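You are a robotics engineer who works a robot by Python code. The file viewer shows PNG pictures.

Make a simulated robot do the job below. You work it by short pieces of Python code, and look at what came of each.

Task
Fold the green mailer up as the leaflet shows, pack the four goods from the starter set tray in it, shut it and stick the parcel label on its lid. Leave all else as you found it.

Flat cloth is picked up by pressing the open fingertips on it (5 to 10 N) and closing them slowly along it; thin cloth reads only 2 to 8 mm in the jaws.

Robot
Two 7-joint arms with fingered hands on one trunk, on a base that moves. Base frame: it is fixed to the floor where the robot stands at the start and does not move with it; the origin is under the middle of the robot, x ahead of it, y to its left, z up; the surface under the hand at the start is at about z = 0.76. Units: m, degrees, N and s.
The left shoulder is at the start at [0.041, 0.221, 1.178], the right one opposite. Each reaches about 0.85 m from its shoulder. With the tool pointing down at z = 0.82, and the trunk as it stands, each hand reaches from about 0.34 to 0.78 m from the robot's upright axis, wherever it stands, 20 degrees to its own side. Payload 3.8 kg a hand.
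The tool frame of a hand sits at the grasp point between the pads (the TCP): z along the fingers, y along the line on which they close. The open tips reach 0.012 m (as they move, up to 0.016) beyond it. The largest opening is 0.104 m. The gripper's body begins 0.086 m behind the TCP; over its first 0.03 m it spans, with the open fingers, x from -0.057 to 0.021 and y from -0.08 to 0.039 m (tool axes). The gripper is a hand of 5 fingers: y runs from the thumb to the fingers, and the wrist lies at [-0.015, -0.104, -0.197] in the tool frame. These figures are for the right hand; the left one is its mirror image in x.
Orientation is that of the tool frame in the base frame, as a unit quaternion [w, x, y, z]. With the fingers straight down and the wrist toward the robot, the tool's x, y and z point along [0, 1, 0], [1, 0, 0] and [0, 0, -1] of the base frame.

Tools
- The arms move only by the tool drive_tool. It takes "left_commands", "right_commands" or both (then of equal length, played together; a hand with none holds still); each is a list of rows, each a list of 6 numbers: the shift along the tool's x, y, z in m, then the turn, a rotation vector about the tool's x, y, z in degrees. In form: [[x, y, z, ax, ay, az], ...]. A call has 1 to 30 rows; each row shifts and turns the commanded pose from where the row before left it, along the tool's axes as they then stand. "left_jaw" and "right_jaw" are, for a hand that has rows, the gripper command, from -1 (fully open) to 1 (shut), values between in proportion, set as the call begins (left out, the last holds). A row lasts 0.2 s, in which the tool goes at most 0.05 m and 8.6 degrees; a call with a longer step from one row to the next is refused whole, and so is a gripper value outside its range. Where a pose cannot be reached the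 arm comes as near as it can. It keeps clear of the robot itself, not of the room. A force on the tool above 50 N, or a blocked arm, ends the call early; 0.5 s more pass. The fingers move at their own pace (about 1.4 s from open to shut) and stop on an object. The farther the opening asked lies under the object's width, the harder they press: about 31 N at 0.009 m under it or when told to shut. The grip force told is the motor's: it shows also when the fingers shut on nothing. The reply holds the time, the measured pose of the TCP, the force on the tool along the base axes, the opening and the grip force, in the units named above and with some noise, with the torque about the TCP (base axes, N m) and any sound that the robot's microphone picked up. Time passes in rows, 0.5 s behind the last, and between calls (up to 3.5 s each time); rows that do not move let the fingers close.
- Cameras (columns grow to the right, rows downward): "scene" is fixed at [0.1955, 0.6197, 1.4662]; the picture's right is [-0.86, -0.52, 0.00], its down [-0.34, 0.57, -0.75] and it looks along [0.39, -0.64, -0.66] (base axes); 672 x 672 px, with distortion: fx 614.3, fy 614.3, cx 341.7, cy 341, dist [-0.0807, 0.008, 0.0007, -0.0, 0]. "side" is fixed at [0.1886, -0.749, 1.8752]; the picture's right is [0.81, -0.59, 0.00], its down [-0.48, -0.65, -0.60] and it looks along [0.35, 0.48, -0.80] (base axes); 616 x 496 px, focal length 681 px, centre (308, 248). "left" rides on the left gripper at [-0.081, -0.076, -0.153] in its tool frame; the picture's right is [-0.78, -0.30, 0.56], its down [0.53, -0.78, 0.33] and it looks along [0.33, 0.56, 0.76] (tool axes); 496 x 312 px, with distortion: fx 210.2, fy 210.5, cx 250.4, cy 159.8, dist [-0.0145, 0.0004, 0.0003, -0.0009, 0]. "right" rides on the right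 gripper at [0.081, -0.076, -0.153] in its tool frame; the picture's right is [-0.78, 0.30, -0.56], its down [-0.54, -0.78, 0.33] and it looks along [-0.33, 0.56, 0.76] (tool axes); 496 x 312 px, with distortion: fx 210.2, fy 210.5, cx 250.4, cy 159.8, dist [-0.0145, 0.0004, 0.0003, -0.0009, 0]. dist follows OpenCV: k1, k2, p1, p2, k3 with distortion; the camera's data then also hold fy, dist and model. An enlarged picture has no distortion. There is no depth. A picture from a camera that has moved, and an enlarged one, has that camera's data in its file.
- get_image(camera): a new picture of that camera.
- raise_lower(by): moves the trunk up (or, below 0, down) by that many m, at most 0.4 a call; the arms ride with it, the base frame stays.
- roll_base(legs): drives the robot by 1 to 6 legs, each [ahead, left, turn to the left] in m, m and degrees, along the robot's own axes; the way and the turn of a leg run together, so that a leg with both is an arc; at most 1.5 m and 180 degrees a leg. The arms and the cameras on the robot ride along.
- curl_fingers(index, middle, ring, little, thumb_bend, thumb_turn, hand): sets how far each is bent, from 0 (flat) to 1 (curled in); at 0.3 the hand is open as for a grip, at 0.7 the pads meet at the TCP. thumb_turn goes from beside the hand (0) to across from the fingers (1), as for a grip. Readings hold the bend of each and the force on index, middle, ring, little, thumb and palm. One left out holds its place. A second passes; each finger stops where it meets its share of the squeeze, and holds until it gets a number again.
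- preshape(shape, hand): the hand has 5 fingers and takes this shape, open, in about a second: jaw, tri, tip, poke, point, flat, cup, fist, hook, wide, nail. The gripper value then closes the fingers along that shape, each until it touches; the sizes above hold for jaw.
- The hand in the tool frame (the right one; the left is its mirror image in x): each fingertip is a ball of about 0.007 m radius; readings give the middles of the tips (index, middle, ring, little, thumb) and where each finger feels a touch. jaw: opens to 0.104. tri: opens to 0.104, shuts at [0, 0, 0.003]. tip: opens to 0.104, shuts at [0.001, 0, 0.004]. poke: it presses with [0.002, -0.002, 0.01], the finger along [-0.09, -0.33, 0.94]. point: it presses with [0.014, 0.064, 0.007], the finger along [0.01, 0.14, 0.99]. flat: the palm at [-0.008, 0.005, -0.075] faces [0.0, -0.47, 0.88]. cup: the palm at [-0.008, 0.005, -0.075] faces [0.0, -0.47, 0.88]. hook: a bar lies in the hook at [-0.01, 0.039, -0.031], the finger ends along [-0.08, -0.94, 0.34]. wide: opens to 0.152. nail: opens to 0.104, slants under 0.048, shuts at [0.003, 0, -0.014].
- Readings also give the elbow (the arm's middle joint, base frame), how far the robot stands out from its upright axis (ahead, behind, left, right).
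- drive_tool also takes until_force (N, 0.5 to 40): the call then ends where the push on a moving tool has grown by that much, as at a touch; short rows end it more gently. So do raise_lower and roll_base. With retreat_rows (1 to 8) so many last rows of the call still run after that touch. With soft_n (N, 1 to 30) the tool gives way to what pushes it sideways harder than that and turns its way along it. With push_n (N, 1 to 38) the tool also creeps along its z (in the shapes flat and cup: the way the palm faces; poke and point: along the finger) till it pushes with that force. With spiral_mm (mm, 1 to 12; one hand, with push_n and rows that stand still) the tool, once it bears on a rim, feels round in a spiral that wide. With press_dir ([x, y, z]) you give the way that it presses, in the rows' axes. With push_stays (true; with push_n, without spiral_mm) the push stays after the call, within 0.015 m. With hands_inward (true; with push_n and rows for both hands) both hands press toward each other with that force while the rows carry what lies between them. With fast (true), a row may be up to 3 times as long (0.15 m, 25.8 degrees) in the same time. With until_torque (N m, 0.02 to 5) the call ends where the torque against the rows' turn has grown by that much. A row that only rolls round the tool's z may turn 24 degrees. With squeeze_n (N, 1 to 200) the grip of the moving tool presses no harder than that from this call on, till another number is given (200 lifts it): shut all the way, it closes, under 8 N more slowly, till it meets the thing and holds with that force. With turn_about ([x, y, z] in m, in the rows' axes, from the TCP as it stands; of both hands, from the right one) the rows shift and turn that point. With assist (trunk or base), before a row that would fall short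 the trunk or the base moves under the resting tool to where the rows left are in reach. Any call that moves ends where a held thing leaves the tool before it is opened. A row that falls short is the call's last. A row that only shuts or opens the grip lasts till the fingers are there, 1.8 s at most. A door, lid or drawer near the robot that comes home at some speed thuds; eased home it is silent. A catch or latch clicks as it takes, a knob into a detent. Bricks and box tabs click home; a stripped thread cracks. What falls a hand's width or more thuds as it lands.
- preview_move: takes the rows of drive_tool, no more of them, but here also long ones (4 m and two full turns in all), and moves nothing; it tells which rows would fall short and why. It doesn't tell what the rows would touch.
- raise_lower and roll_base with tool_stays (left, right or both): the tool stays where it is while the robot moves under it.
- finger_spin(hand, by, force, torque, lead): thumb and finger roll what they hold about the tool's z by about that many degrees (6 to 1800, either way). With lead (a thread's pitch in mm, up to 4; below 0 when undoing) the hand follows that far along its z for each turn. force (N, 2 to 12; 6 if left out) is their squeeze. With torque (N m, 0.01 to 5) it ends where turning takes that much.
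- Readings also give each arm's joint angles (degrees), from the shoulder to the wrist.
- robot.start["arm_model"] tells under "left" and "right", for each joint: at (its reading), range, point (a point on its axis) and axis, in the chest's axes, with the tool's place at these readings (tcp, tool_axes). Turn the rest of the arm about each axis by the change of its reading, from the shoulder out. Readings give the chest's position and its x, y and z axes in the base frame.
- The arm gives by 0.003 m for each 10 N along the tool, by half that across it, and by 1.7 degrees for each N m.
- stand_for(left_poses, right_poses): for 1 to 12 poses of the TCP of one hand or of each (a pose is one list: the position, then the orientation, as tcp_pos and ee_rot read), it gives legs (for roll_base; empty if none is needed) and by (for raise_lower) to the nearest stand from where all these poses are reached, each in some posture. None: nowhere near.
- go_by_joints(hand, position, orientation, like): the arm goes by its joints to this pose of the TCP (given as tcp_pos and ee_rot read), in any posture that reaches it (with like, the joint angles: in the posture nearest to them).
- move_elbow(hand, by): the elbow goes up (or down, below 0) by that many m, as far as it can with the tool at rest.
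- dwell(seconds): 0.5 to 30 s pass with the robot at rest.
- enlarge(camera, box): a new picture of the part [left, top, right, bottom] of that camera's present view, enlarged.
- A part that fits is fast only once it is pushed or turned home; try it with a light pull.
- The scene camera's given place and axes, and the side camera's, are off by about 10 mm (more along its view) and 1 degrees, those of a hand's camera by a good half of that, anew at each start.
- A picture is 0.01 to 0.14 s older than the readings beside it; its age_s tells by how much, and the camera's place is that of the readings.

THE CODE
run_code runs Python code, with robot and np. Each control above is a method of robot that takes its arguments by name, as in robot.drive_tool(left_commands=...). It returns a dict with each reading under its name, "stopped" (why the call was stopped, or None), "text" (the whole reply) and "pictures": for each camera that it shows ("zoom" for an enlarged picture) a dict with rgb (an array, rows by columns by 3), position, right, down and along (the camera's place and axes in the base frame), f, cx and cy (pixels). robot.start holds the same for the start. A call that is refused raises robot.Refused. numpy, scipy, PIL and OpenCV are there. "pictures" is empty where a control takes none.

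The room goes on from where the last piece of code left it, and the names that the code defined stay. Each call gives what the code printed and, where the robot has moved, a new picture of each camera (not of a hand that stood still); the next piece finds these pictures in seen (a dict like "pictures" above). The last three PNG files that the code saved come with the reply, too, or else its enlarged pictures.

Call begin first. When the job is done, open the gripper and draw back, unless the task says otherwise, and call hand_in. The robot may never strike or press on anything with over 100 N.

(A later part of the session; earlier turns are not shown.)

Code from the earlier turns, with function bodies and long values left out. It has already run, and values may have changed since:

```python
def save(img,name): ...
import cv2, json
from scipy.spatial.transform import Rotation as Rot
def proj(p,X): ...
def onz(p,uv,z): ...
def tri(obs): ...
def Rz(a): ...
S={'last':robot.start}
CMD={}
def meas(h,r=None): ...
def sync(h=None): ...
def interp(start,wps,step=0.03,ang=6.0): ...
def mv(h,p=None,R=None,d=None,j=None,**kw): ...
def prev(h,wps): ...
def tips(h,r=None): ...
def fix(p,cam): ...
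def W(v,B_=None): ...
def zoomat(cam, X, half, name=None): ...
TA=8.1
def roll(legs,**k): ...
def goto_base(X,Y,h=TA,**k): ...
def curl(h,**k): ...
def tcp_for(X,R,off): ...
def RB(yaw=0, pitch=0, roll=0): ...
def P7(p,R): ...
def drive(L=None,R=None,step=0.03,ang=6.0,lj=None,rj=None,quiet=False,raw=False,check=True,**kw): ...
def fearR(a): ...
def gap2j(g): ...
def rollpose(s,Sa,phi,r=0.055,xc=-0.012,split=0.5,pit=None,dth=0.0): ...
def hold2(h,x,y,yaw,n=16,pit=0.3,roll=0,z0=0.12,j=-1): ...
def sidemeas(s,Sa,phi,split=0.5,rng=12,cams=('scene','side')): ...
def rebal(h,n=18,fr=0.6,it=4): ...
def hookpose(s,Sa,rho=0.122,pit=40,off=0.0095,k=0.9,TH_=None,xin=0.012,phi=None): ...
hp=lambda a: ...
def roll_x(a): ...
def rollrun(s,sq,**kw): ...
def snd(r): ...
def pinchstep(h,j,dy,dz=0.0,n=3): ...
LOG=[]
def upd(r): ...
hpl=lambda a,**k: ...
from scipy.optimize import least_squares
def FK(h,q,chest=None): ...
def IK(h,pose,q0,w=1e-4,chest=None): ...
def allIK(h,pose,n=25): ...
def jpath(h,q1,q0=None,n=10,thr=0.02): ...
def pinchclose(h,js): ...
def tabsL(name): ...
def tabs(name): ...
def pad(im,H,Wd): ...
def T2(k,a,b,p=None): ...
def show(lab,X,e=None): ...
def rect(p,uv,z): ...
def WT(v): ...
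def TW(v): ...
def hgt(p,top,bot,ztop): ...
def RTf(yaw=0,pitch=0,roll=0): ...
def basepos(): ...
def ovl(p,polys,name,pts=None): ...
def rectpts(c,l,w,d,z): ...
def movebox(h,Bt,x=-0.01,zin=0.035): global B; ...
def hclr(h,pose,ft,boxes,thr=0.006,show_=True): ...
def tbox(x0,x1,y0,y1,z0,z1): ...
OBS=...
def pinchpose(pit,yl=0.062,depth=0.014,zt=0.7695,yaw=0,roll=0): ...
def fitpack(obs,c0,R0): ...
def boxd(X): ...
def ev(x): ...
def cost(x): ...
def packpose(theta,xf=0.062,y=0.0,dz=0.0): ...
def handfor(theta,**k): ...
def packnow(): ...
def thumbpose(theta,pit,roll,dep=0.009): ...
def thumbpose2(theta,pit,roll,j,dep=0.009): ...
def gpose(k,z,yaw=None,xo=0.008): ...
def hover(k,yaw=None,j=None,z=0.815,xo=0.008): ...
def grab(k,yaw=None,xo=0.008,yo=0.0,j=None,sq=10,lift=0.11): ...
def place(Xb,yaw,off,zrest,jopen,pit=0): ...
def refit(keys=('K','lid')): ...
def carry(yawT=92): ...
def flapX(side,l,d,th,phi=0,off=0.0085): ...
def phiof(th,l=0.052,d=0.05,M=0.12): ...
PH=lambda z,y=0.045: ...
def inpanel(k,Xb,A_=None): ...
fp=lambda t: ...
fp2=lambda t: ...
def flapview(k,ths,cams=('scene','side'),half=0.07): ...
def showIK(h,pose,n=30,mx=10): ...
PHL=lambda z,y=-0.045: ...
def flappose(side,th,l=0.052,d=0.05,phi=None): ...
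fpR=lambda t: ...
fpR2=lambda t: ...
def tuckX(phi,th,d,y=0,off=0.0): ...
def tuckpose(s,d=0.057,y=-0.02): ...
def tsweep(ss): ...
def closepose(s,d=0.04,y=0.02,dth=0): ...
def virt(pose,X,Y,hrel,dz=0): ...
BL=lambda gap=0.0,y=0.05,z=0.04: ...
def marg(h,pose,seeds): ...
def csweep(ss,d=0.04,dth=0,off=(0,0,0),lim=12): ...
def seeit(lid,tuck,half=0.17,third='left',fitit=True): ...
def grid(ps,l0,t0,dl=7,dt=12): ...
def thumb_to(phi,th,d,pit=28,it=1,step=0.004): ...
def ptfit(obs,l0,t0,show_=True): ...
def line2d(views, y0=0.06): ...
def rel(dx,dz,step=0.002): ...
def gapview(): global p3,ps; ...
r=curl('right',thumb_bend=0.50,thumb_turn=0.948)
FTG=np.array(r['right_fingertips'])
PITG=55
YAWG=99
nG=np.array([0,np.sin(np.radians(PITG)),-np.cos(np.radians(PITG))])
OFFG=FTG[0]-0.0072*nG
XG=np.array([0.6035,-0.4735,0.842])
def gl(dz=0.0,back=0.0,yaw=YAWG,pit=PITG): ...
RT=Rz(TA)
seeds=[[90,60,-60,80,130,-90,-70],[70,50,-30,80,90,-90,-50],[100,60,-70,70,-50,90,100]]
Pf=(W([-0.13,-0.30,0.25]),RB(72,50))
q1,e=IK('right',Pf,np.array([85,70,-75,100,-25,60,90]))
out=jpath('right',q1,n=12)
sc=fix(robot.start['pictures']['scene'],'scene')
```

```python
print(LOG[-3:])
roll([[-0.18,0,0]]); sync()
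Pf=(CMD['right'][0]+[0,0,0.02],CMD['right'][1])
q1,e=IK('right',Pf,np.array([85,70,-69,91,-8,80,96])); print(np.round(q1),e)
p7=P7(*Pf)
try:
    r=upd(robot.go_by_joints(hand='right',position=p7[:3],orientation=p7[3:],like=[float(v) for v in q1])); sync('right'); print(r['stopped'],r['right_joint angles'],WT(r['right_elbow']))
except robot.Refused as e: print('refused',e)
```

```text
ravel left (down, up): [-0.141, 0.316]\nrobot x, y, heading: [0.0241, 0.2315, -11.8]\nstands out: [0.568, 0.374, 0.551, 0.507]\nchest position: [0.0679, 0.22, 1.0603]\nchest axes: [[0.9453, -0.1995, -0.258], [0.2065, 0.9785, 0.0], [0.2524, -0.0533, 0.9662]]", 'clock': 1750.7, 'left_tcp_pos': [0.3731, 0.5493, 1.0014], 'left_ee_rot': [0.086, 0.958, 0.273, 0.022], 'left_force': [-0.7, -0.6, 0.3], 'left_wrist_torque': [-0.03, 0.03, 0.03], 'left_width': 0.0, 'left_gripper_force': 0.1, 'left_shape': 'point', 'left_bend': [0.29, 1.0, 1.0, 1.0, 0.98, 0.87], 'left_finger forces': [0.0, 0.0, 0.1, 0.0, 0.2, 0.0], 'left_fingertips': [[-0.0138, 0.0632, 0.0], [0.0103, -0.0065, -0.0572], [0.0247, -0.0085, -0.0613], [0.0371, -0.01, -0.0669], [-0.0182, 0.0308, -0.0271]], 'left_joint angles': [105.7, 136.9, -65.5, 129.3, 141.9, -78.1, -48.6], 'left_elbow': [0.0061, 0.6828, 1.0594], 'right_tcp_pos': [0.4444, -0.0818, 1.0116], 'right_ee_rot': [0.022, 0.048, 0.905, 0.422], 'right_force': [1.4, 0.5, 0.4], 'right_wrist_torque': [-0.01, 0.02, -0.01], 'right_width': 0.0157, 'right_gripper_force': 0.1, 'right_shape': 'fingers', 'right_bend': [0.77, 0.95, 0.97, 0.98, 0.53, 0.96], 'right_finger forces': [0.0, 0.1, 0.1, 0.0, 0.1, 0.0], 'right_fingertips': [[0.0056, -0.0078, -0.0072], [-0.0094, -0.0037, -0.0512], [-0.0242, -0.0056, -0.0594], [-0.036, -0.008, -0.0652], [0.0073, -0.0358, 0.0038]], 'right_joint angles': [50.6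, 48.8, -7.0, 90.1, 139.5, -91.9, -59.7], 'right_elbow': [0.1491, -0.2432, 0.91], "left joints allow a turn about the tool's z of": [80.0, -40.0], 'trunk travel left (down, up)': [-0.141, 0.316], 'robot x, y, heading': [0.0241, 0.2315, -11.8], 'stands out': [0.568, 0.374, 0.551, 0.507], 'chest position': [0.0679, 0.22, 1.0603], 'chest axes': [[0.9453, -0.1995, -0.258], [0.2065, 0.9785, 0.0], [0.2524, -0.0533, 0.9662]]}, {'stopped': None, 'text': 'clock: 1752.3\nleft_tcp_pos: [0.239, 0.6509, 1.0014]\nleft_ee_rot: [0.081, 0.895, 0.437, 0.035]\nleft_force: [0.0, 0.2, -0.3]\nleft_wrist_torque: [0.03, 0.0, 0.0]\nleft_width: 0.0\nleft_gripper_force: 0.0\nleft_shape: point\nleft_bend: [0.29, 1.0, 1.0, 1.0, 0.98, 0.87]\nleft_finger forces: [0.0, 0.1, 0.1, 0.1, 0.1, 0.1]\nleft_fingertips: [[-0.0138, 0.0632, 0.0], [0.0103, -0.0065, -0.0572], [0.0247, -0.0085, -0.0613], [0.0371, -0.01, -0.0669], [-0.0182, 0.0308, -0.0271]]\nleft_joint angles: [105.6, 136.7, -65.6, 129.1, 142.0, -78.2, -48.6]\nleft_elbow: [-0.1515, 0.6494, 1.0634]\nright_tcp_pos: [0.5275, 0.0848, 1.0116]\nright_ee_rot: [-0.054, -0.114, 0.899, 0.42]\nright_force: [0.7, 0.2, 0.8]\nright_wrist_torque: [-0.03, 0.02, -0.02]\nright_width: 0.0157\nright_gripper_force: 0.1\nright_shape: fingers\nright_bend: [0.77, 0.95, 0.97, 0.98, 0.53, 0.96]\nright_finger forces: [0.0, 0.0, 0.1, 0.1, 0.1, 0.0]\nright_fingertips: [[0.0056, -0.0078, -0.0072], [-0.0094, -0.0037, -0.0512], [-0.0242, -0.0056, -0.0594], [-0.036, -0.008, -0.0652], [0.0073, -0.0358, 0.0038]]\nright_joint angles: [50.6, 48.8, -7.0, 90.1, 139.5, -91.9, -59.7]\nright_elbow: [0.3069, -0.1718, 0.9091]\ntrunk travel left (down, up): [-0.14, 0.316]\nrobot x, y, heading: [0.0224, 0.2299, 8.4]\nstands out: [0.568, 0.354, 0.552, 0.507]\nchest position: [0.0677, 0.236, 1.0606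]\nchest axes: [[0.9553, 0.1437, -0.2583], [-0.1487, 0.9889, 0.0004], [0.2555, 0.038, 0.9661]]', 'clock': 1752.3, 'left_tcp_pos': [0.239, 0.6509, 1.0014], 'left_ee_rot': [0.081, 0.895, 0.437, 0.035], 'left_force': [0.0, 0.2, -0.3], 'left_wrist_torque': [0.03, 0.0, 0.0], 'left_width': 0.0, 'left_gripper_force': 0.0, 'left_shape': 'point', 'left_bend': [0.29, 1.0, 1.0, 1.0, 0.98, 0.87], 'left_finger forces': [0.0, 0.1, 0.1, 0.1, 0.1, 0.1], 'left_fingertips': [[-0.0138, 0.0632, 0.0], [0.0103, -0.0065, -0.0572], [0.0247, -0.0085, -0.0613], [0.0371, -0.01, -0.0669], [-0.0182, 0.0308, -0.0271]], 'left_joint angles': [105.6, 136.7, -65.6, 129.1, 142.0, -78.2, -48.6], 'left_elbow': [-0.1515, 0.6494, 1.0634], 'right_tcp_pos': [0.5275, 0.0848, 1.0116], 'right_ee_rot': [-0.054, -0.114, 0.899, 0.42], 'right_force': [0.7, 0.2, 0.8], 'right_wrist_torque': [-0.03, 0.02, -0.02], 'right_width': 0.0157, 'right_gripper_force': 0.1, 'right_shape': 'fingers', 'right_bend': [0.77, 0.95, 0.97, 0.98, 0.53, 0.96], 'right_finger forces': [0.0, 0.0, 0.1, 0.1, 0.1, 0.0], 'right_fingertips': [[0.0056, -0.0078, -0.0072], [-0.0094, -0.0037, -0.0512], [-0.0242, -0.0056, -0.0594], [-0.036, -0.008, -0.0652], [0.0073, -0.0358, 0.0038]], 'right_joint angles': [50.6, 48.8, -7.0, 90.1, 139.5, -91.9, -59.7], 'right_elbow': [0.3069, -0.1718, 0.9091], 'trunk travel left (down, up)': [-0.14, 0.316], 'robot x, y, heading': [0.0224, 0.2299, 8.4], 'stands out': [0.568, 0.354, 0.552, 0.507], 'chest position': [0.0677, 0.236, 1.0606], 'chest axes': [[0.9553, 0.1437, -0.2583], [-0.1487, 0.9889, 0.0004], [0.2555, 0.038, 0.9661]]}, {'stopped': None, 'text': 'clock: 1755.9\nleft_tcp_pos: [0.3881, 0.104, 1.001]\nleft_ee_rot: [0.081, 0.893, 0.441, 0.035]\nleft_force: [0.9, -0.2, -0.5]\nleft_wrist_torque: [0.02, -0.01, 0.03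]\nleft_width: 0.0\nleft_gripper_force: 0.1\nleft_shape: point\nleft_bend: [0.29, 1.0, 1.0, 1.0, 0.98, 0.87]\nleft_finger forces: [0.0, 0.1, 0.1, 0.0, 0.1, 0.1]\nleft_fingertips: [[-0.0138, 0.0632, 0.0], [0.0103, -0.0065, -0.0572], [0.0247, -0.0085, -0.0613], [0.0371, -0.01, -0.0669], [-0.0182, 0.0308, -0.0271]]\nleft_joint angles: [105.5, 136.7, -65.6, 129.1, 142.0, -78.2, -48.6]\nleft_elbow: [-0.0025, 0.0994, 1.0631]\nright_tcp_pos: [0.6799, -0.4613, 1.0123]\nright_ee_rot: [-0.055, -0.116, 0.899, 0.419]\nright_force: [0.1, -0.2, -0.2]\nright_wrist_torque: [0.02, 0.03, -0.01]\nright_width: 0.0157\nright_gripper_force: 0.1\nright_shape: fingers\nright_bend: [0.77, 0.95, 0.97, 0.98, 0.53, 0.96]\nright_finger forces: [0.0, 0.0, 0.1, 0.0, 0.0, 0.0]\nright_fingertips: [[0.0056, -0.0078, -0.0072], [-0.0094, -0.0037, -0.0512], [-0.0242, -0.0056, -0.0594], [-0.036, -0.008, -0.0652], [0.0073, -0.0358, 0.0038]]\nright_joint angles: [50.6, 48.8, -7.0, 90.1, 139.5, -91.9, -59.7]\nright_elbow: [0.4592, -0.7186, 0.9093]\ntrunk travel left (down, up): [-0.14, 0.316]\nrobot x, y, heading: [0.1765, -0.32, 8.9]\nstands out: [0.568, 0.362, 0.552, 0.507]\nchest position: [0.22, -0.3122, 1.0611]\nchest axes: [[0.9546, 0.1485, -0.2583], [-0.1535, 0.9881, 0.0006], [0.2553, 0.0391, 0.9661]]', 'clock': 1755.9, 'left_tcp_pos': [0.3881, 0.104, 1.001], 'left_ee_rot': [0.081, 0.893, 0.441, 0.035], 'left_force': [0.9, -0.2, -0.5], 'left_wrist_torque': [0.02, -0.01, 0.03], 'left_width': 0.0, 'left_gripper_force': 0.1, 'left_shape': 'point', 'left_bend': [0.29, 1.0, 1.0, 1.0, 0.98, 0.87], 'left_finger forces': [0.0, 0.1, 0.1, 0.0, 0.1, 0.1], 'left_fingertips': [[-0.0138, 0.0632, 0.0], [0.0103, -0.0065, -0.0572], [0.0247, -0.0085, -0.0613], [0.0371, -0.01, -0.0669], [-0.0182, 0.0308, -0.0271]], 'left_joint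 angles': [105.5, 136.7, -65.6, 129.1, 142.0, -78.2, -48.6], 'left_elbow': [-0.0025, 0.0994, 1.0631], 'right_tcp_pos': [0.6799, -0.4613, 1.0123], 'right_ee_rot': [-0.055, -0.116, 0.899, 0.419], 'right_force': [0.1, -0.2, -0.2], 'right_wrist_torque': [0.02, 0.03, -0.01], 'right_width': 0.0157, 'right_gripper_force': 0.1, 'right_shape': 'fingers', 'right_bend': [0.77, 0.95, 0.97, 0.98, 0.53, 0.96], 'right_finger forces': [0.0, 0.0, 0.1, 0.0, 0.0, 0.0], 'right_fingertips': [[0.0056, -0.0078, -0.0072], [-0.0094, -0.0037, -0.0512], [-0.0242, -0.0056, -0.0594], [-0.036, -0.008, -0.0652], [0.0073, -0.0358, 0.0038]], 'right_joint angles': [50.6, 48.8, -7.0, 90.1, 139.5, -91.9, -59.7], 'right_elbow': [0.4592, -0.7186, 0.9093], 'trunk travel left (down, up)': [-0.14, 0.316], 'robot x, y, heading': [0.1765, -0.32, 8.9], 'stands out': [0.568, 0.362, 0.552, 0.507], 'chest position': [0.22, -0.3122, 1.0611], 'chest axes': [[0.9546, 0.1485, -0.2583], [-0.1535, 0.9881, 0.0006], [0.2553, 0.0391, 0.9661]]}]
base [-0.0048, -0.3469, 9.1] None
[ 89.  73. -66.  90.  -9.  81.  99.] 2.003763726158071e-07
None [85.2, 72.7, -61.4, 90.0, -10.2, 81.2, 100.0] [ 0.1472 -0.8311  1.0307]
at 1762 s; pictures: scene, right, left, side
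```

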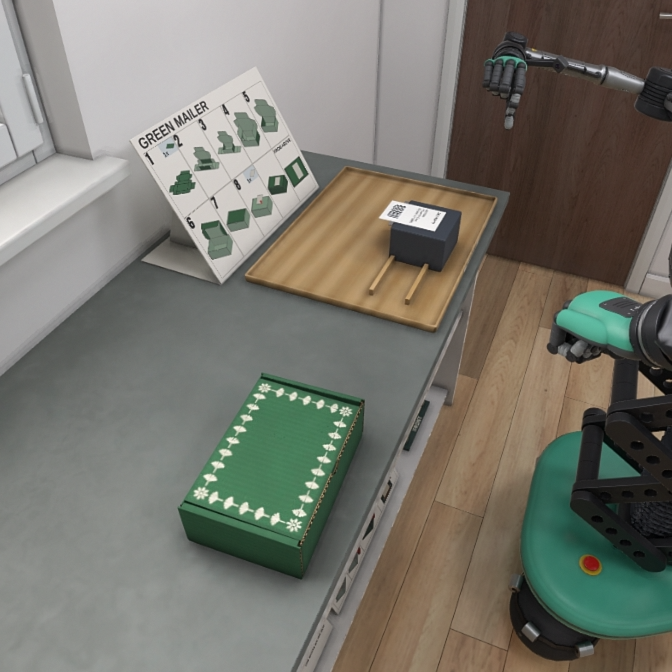

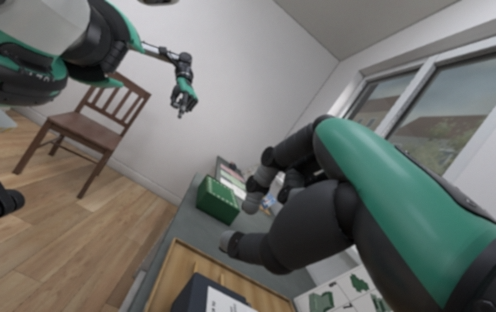

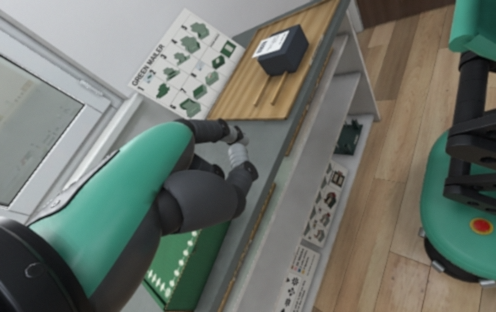

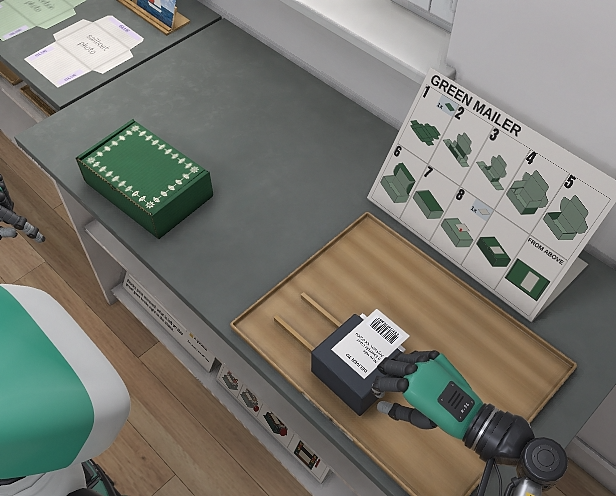

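```python
goto_base(0.125,-0.35); sync()
wp=[gl(0.08,0.05),gl(0.006,0.045)]
for q in interp(CMD['right'],wp,0.04,8)[::2]: hclr('right',q,FTG,OBS,thr=0.03)
drive(R=wp[:1],step=0.03); sync('right'); print(S['last']['right_joint angles'],WT(S['last']['right_elbow']))
drive(R=wp[1:],step=0.015); print(S['last']['right_joint angles'],WT(S['last']['right_elbow']))
print(np.round(WT(tips('right'))[[0,4]],4))
def labview(X=XG,half=0.05,pts=None,nm='a.png'):
    ps=[zoomat(c,TW(X),half) for c in ('scene','side','right')]
    save(np.hstack([pad(ovl(p,[],None,pts),672,p['rgb'].shape[1]) for p in ps]),nm); return ps
LC=TW(np.array([[0.6146,-0.4869,0.8418],[0.6157,-0.411,0.8417],[0.5018,-0.4095,0.8418],[0.5011,-0.4849,0.842]]))
ps=labview(pts=np.vstack([LC,tips('right')[[0,4]]]))
```

```text
base [0.1689, -0.3304, 7.9] None
   hclr: 
   hclr: 
   hclr: bar/idx3 23 disp/th3 23 disp/idx3 24 bar/th3 26 label/idx3 27
R box [  32.4 -679.8  170.3] err [-0.2  0.4 -1.2] 0.2d Fbox [ 1.2 -0.5  0.1] w 0.0157 ff [0.0, 0.0, 0.0, 0.0, 0.0, 0.0]
[74.7, 62.1, -65.0, 86.2, -10.6, 78.0, 86.5] [ 0.3492 -0.8204  0.9845]
R box [  32.7 -675.6   99.3] err [ 0.7 -0.2  1.8] 0.2d Fbox [ 0.  -0.8  0.7] w 0.0157 ff [0.0, 0.1, 0.1, 0.1, 0.0, 0.0]
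[68.9, 58.5, -66.9, 81.2, -12.8, 79.1, 78.6] [ 0.3548 -0.806   0.9567]
[[ 0.6112 -0.5183  0.8571]
 [ 0.6106 -0.5256  0.8279]]
at 1767 s; pictures: scene, right, left, side, a.png
```

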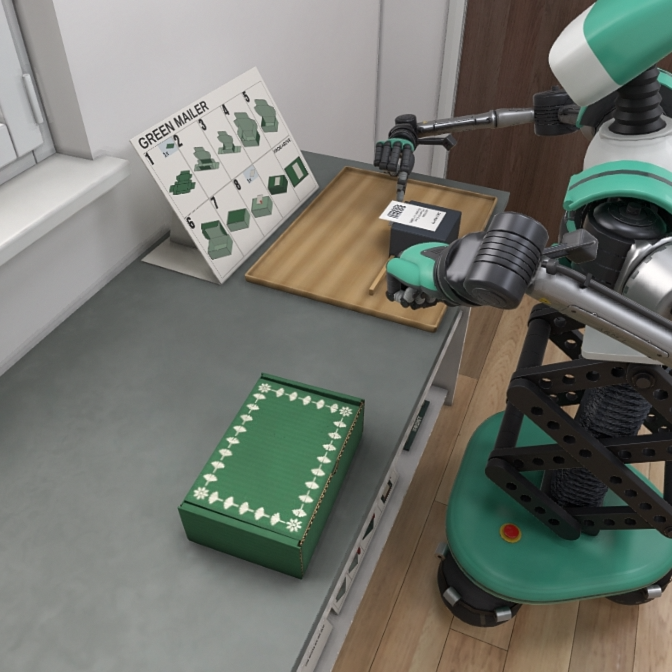

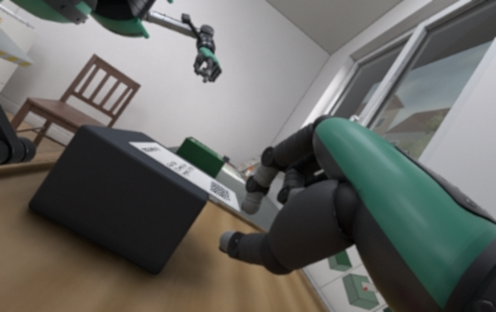

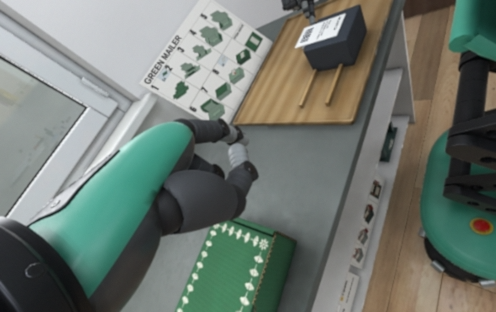

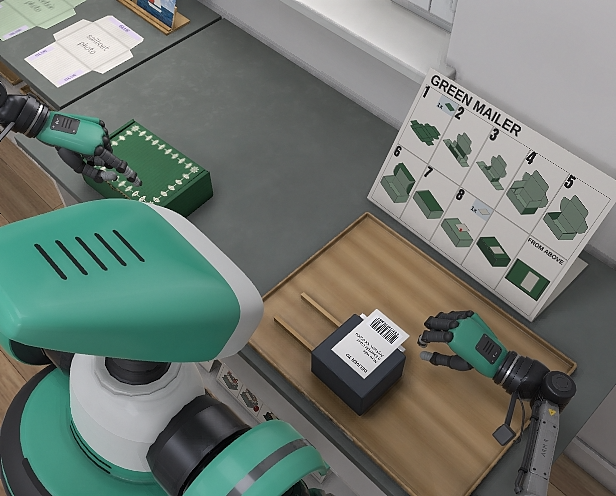

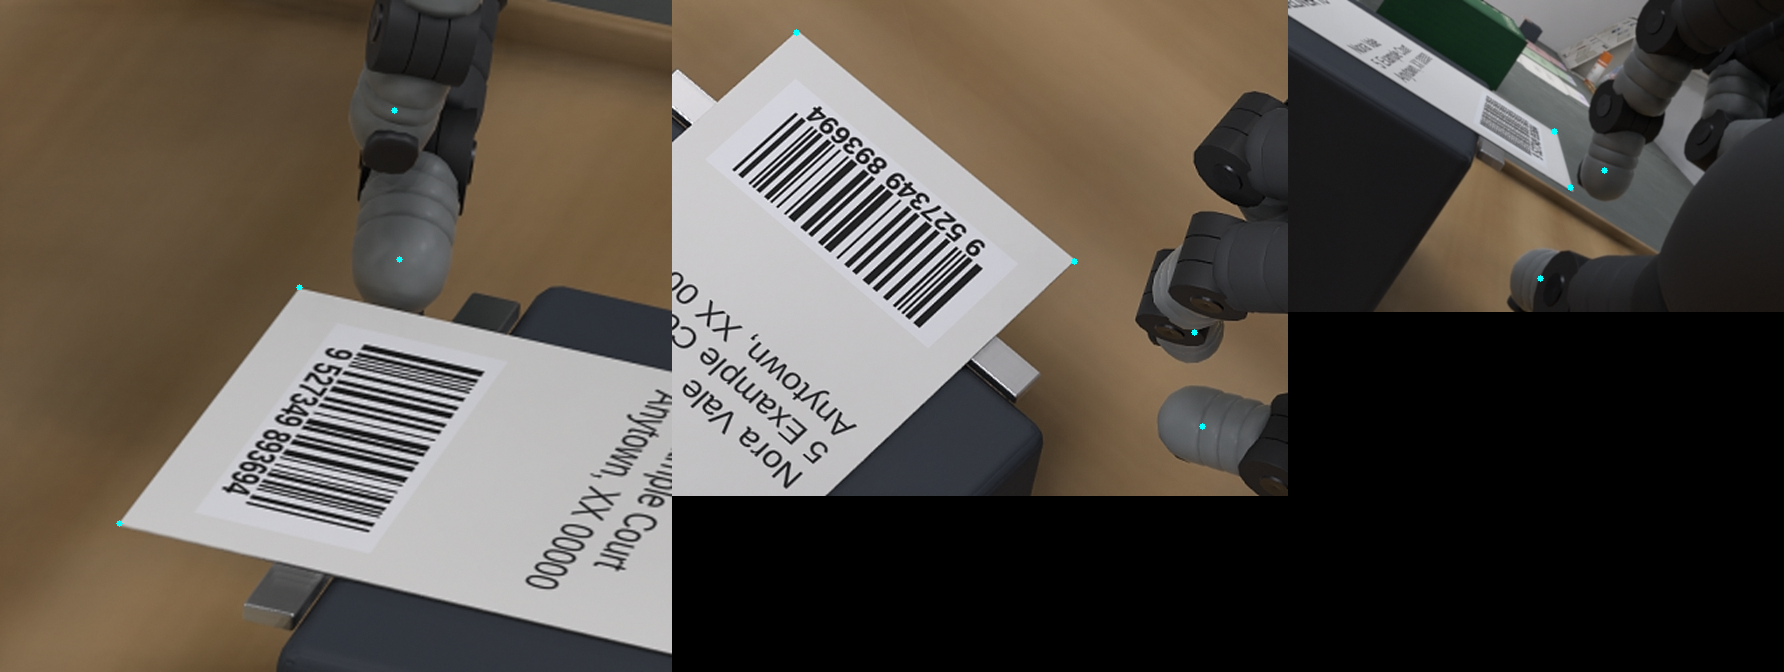

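```python
r=drive(R=[gl(0.0045,0.0)],step=0.005,until_force=2.5)
print(np.round(WT(tips('right'))[[0,4]],4))
def servo_idx(XT,n=2,step=0.002):
    for i in range(n):
        e=TW(XT)-tips('right')[0]
        if np.linalg.norm(e)<0.0009: break
        mv('right',d=e,step=step,quiet=True)
    print('idx',np.round(WT(tips('right'))[0],4),'thumb',np.round(WT(tips('right'))[4],4),S['last']['right_finger forces'])
servo_idx(XG+[0,0,0.0082])
ps=labview(half=0.035,pts=np.vstack([LC,tips('right')[[0,4]]]))
```

```text
R box [  25.3 -628.    96.2] err [-3.2  1.8  0.2] 0.2d Fbox [-0.8  1.1 -0.3] w 0.0157 ff [0.1, 0.1, 0.0, 0.1, 0.1, 0.0]
[[ 0.6006 -0.4713  0.854 ]
 [ 0.6    -0.4786  0.8248]]
idx [ 0.6048 -0.4735  0.8503] thumb [ 0.6043 -0.4808  0.8211] [0.1, 0.1, 0.0, 0.0, 0.1, 0.1]
at 1771 s; pictures: scene, right, side, a.png
```

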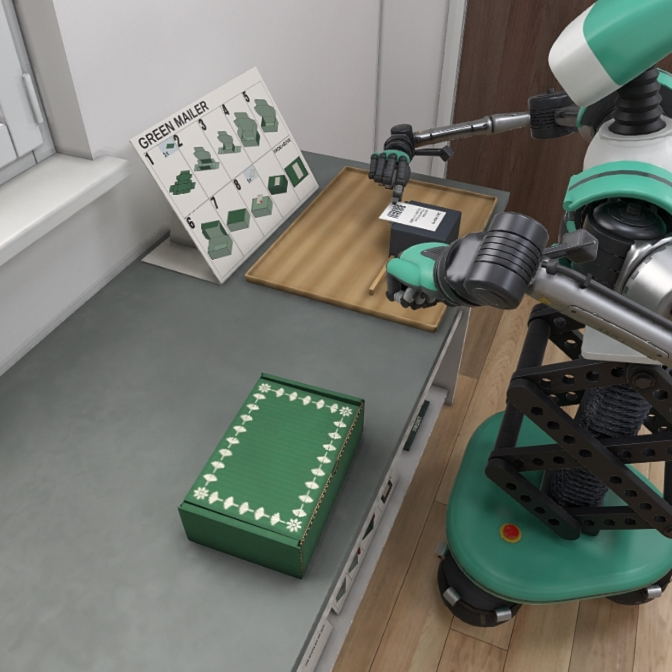

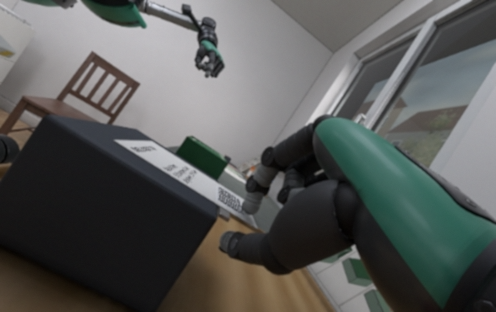

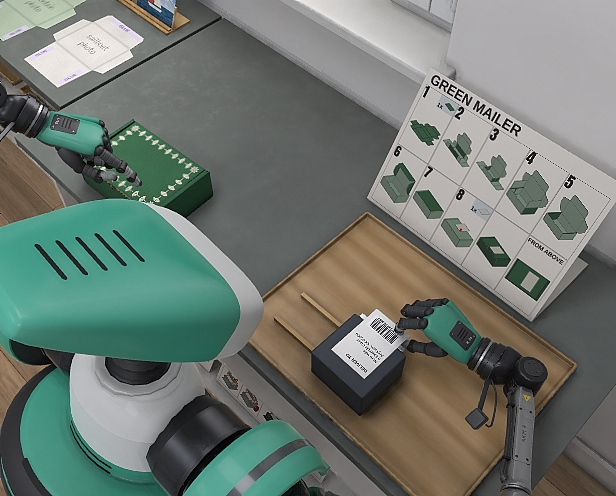

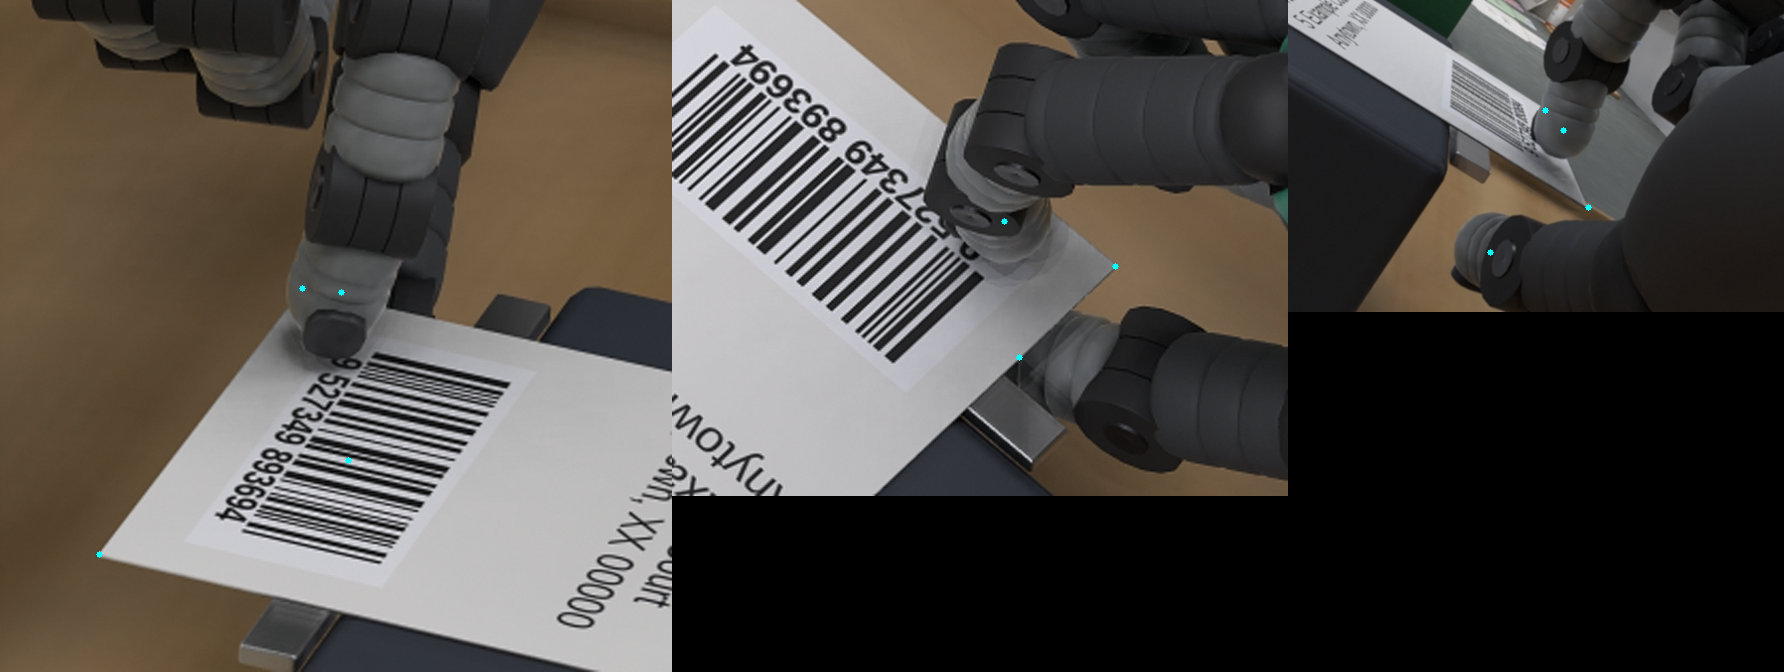

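```python
for th in (0.59,0.62,0.64,0.66,0.68):
    r=upd(robot.curl_fingers(hand='right',thumb_bend=th,thumb_turn=0.948)); ft=np.array(r['right_fingertips']); d=ft[0]-ft[4]
    print(th,r['right_finger forces'],'gap',round(np.linalg.norm(d)*1000,1),'dT',np.round((meas('right',r)[1]@d)@Rz(TA)*1000,1),np.round(r['right_force'],1),r.get('right_touch'))
    if r['right_finger forces'][0]>3: break
ps=labview(half=0.06)
```

```text
0.59 [0.1, 0.0, 0.0, 0.0, 0.2, 0.0] gap 19.6 dT [ 1.3 -0.6 19.6] [-0.3 -0.5  0.8] None
0.62 [3.4, 0.0, 0.0, 0.1, 2.8, 0.0] gap 16.9 dT [ 1.5 -0.7 16.8] [ 0.2 -0.1  0.6] [[0.0087, -0.0138, -0.0018], None, None, None, [0.0062, -0.0191, -0.0109]]
at 1773 s; pictures: scene, right, side, a.png
```

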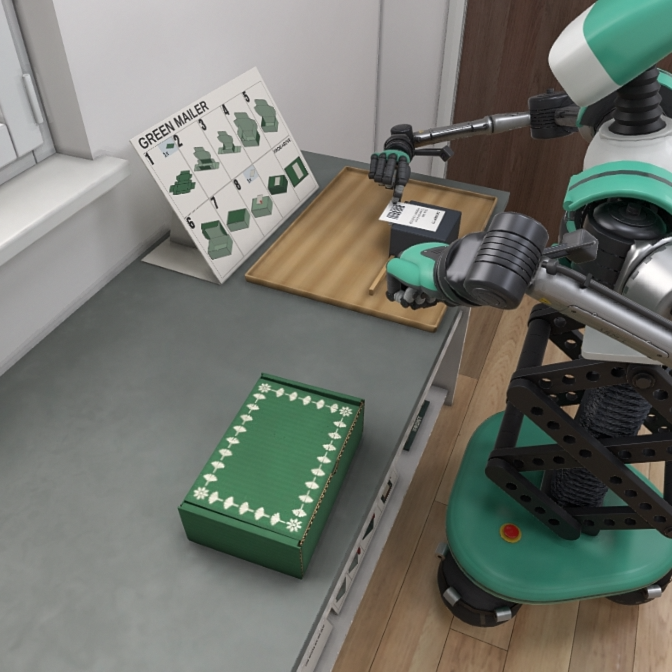

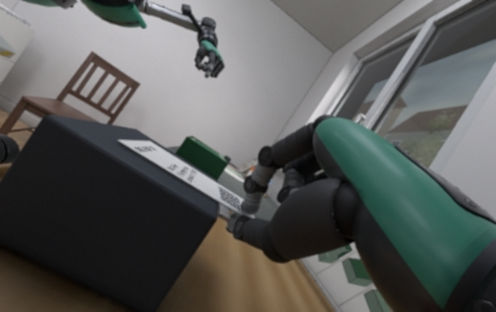

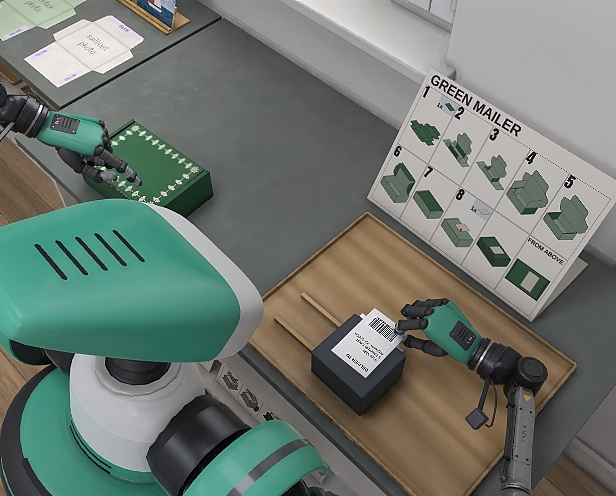

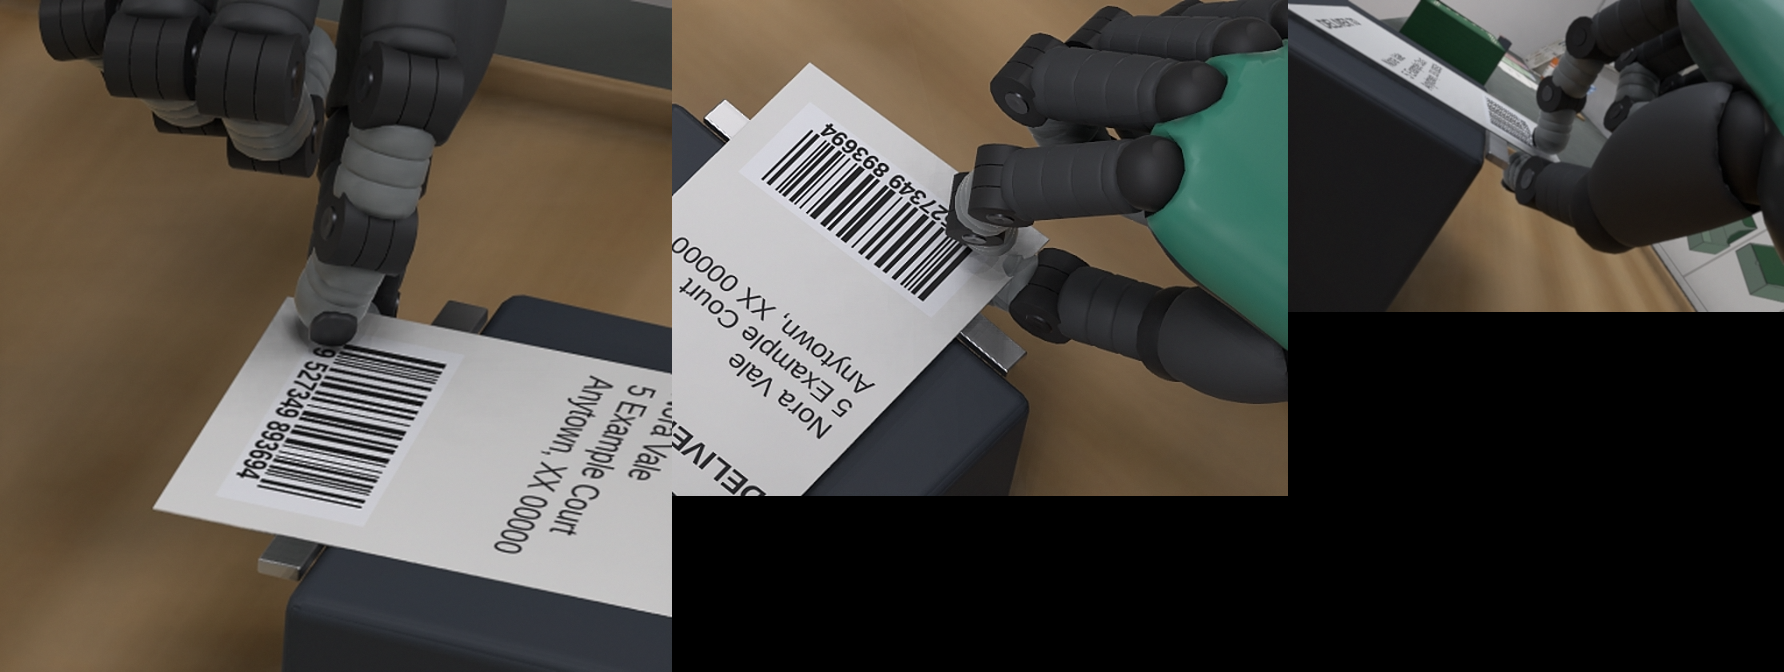

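```python
for th in (0.64,0.66):
    r=upd(robot.curl_fingers(hand='right',thumb_bend=th,thumb_turn=0.948)); ft=np.array(r['right_fingertips']); d=ft[0]-ft[4]
    print(th,r['right_finger forces'],'gap',round(np.linalg.norm(d)*1000,1),'dT',np.round((meas('right',r)[1]@d)@Rz(TA)*1000,1),np.round(r['right_force'],1),r.get('right_touch'))
    if r['right_finger forces'][0]>6: break
LL,LW=0.1138,0.0757
LM=np.array([[LL/2,-LW/2,0],[LL/2,LW/2,0],[-LL/2,LW/2,0],[-LL/2,-LW/2,0]])
def wmask(rgb):
    a=rgb.astype(np.float32); mn=a.min(2); mx=a.max(2)
    m=((mn>140)&(mx-mn<28)).astype(np.uint8)
    n,lab,st,_=cv2.connectedComponentsWithStats(cv2.morphologyEx(m,cv2.MORPH_OPEN,np.ones((3,3))))
    k=1+np.argmax(st[1:,4]); m=(lab==k).astype(np.uint8)
    c=max(cv2.findContours(m,cv2.RETR_EXTERNAL,cv2.CHAIN_APPROX_NONE)[0],key=len)[:,0].astype(float)
    return c
def labfit(ps,pose0):
    cs=[wmask(p['rgb']) for p in ps]
    def unpack(x): return pose0[0]+x[:3]/1000, Rot.from_rotvec(np.radians(x[3:])).as_matrix()@pose0[1]
    def f(x):
        c,R=unpack(x); o=[]
        for p,C in zip(ps,cs):
            Q=proj(p,LM@R.T+c); D=[]
            for i in range(4):
                a,b=Q[i],Q[(i+1)%4]; t=np.clip((C[::4]-a)@(b-a)/((b-a)@(b-a)),0,1); D.append(np.linalg.norm(C[::4]-a-t[:,None]*(b-a),axis=1))
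            o.append(np.min(D,0))
        return np.concatenate(o)
    x=np.zeros(6)
    for fs in (20,6,2): x=least_squares(f,x,loss='cauchy',f_scale=fs,diff_step=None).x
    c,R=unpack(x); print('median px',round(np.median(f(x)),2))
    return c,R
ps=[zoomat(c,TW([0.56,-0.448,0.845]),0.085) for c in ('scene','side')]
LP=labfit(ps,(TW([0.5583,-0.448,0.845]),Rz(TA)))
print(np.round(WT(LM@LP[1].T+LP[0]),4),np.round(Rot.from_matrix(Rz(TA).T@LP[1]).as_euler('xyz',degrees=True),1))
save(np.hstack([pad(ovl(p,[LM@LP[1].T+LP[0]],None),672,p['rgb'].shape[1]) for p in ps]),'a.png')
```

```text
0.64 [6.0, 0.0, 0.0, 0.1, 4.8, 0.1] gap 16.0 dT [ 5.1 -2.8 15. ] [-0.1 -0.2  1.1] [[0.0069, -0.008, 0.0003], None, None, None, [0.0067, -0.0161, -0.0109]]
0.66 [10.9, 0.0, 0.0, 0.0, 9.0, 0.1] gap 16.4 dT [ 1.2 -0.8 16.3] [ 1.2 -0.5  1.4] [[0.0117, -0.0099, 0.0018], None, None, None, [0.0073, -0.0165, -0.009]]
median px 13.03
[[ 0.6133 -0.4741  0.8252]
 [ 0.6074 -0.3987  0.8262]
 [ 0.4961 -0.4078  0.8483]
 [ 0.5021 -0.4832  0.8473]] [ 0.8 11.2  4.7]
at 1775 s; pictures: scene, side, a.png
```

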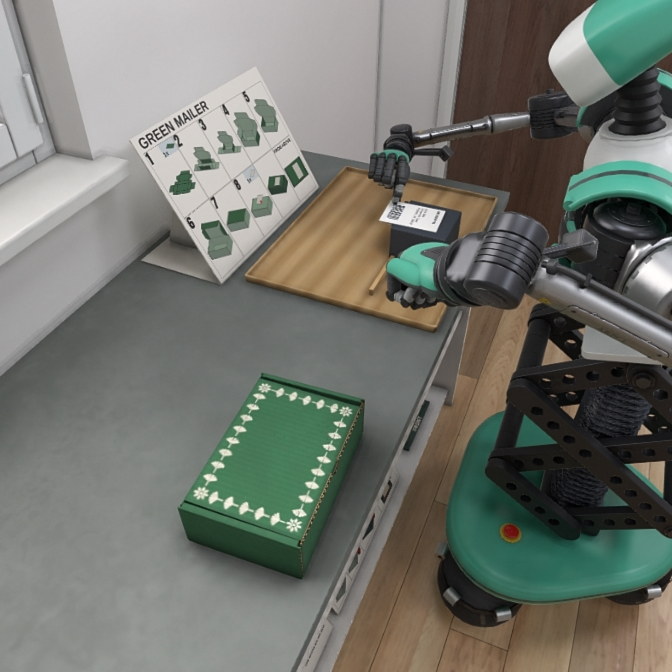

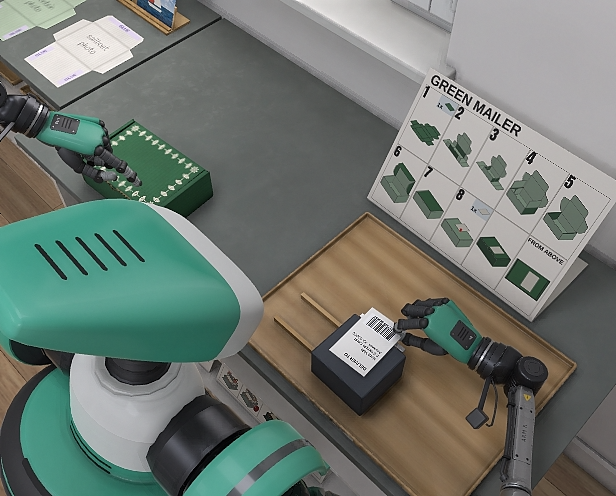

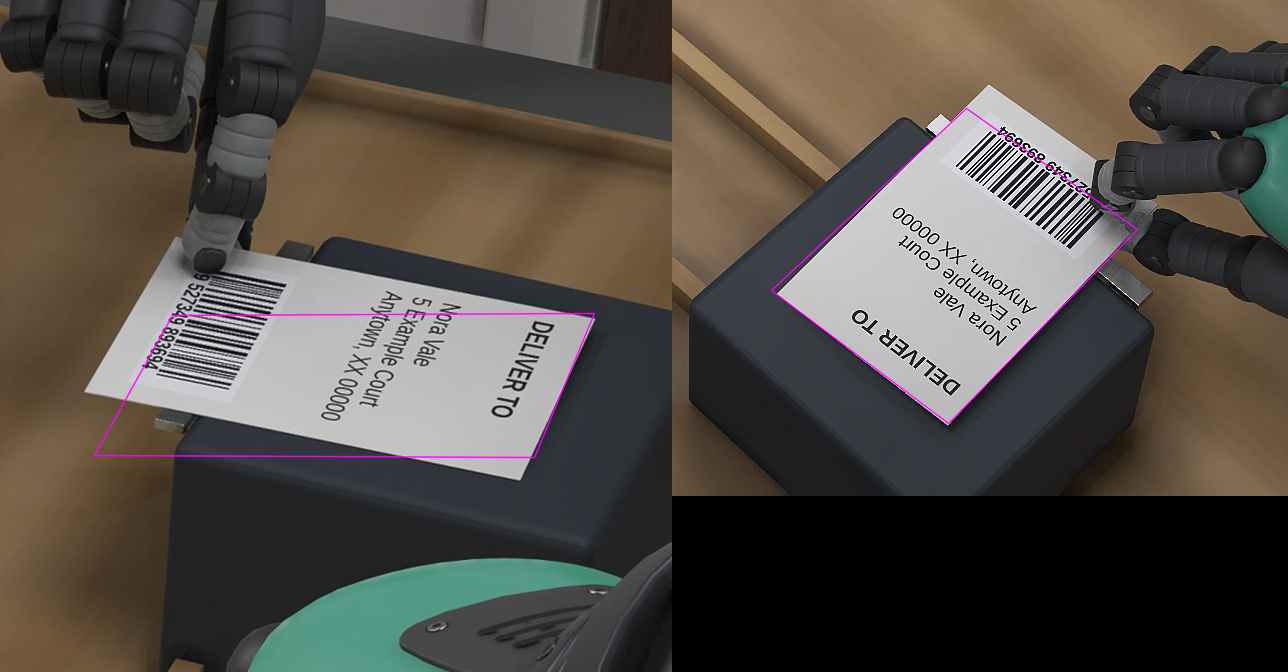

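```python
def corners(ps,uvs):
    o=[]
    for a,b in uvs:
        X,e=tri([(ps[0],a),(ps[1],b)]); o.append(X); print(np.round(WT(X),4),round(e[0],4))
    return np.array(o)
C4=corners(ps,[((176,237),(486,205)),((85,391),(318,85)),((520,480),(105,293)),((594,319),(278,424))])
for i in range(4):
    r=mv('right',d=[0,0,0.003],step=0.002,quiet=True); ft=np.array(r['right_fingertips']); d=ft[0]-ft[4]
    print(r['right_finger forces'],np.round((meas('right',r)[1]@d)@Rz(TA)*1000,1),np.round(r['right_force'],1),r['stopped'])
ps=[zoomat(c,TW([0.56,-0.448,0.855]),0.085) for c in ('scene','side')]
save(np.hstack([pad(p['rgb'],672,p['rgb'].shape[1]) for p in ps]),'a.png')
```

```text
[ 0.6152 -0.4791  0.8457] 0.0001
[ 0.6128 -0.4038  0.8411] 0.0003
[ 0.4991 -0.4074  0.8414] 0.0003
[ 0.5024 -0.4834  0.8455] 0.0005
[9.9, 0.0, 0.0, 0.0, 8.2, 0.0] [ 1.3  0.4 16.5] [-1.1 -0.1  1.4] None
[8.7, 0.0, 0.0, 0.1, 7.3, 0.0] [ 2.  -1.1 15.8] [-0.1  0.2  0.9] None
[8.1, 0.1, 0.1, 0.1, 6.8, 0.1] [ 1.9 -1.1 14.4] [-0.6  1.1  1.8] None
[7.5, 0.0, 0.0, 0.0, 6.2, 0.0] [ 1.9 -1.1 14.4] [ 0.2 -0.5  0.8] None
at 1778 s; pictures: scene, right, side, a.png
```

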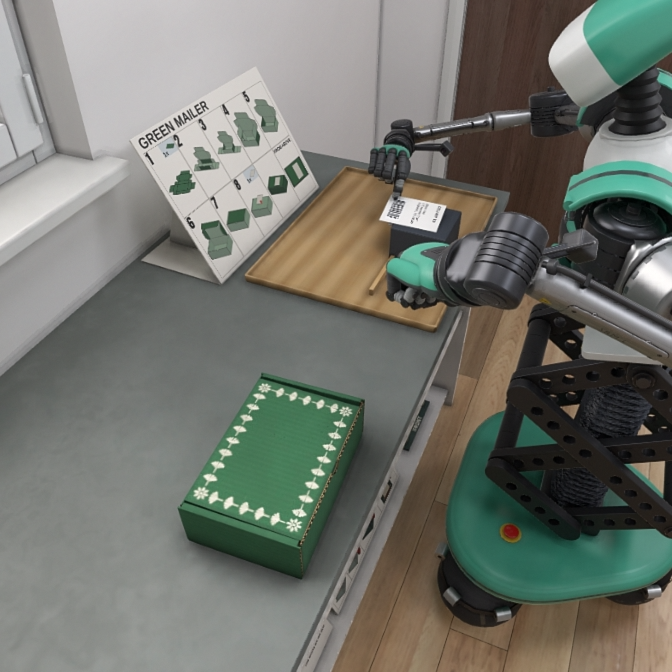

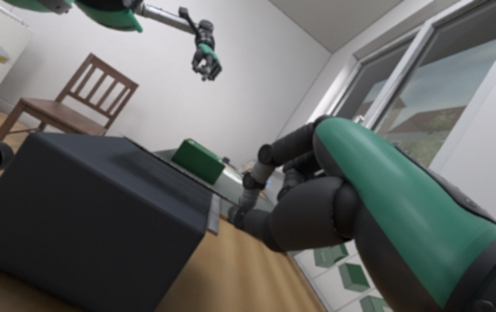

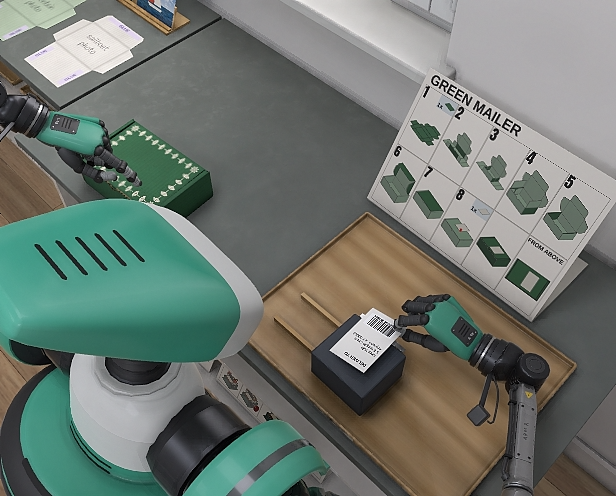

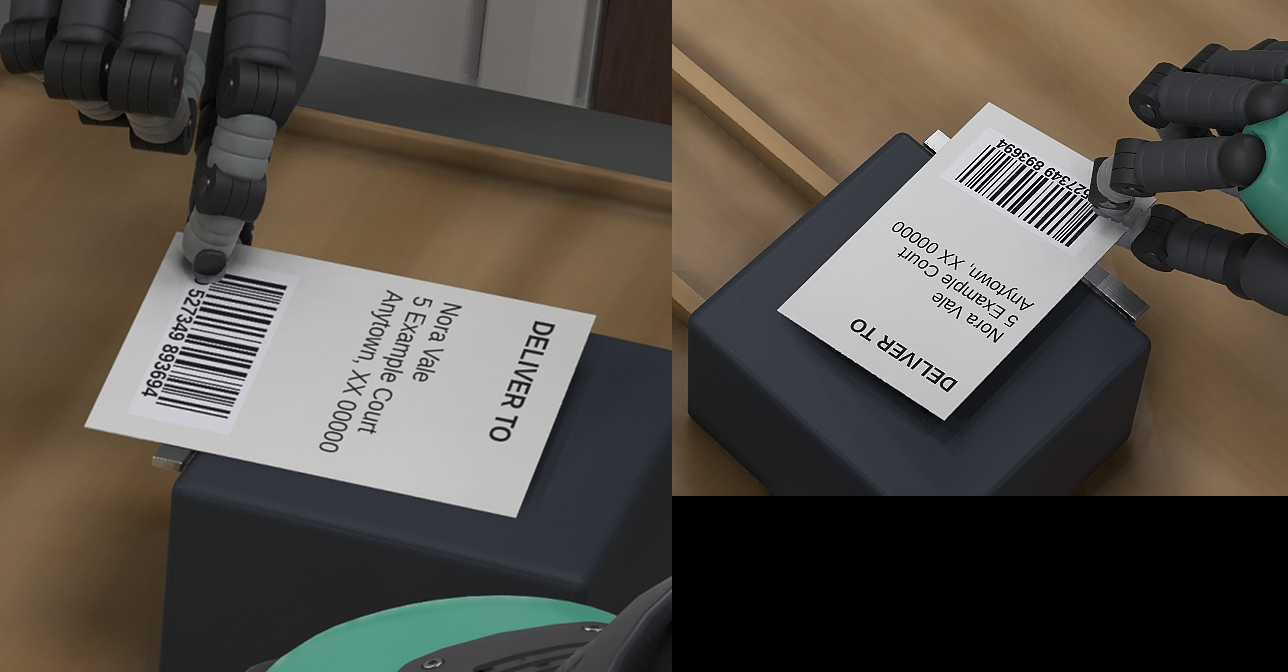

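```python
for i in range(4):
    r=mv('right',d=[0,0,0.004],step=0.002,quiet=True); ft=np.array(r['right_fingertips']); d=ft[0]-ft[4]
    print(r['right_finger forces'],np.round((meas('right',r)[1]@d)@Rz(TA)*1000,1),np.round(r['right_force'],1),r['stopped'],r.get('right_touch'))
ps=[zoomat(c,TW([0.56,-0.448,0.865]),0.085) for c in ('scene','side')]
p3=zoomat('right',tips('right')[0],0.05)
save(np.hstack([pad(p['rgb'],672,p['rgb'].shape[1]) for p in ps+[p3]]),'a.png')
```

```text
[6.3, 0.0, 0.0, 0.0, 5.6, 0.0] [ 1.4 -1.2 13.6] [0.1 0.5 1. ] None [[0.0104, -0.008, 0.0023], None, None, None, [0.0088, -0.012, -0.0065]]
[4.9, 0.0, 0.0, 0.0, 4.8, 0.0] [ 1.4 -1.2 13.6] [ 0.8 -0.8  0.2] None [[0.0106, -0.0094, 0.0004], None, None, None, [0.0088, -0.0102, -0.0004]]
[4.8, 0.1, 0.0, 0.1, 4.7, 0.0] [ 2.4 -1.2 11.8] [ 0.1  0.7 -0.1] None [[0.0099, -0.0092, 0.0009], None, None, None, [0.0092, -0.0097, 0.0017]]
[4.7, 0.0, 0.0, 0.0, 4.8, 0.1] [ 2.4 -1.2 11.8] [1.2 0.1 0.6] None [[0.01, -0.0093, 0.0011], None, None, None, [0.0088, -0.0093, 0.0014]]
at 1781 s; pictures: scene, right, side, a.png
```

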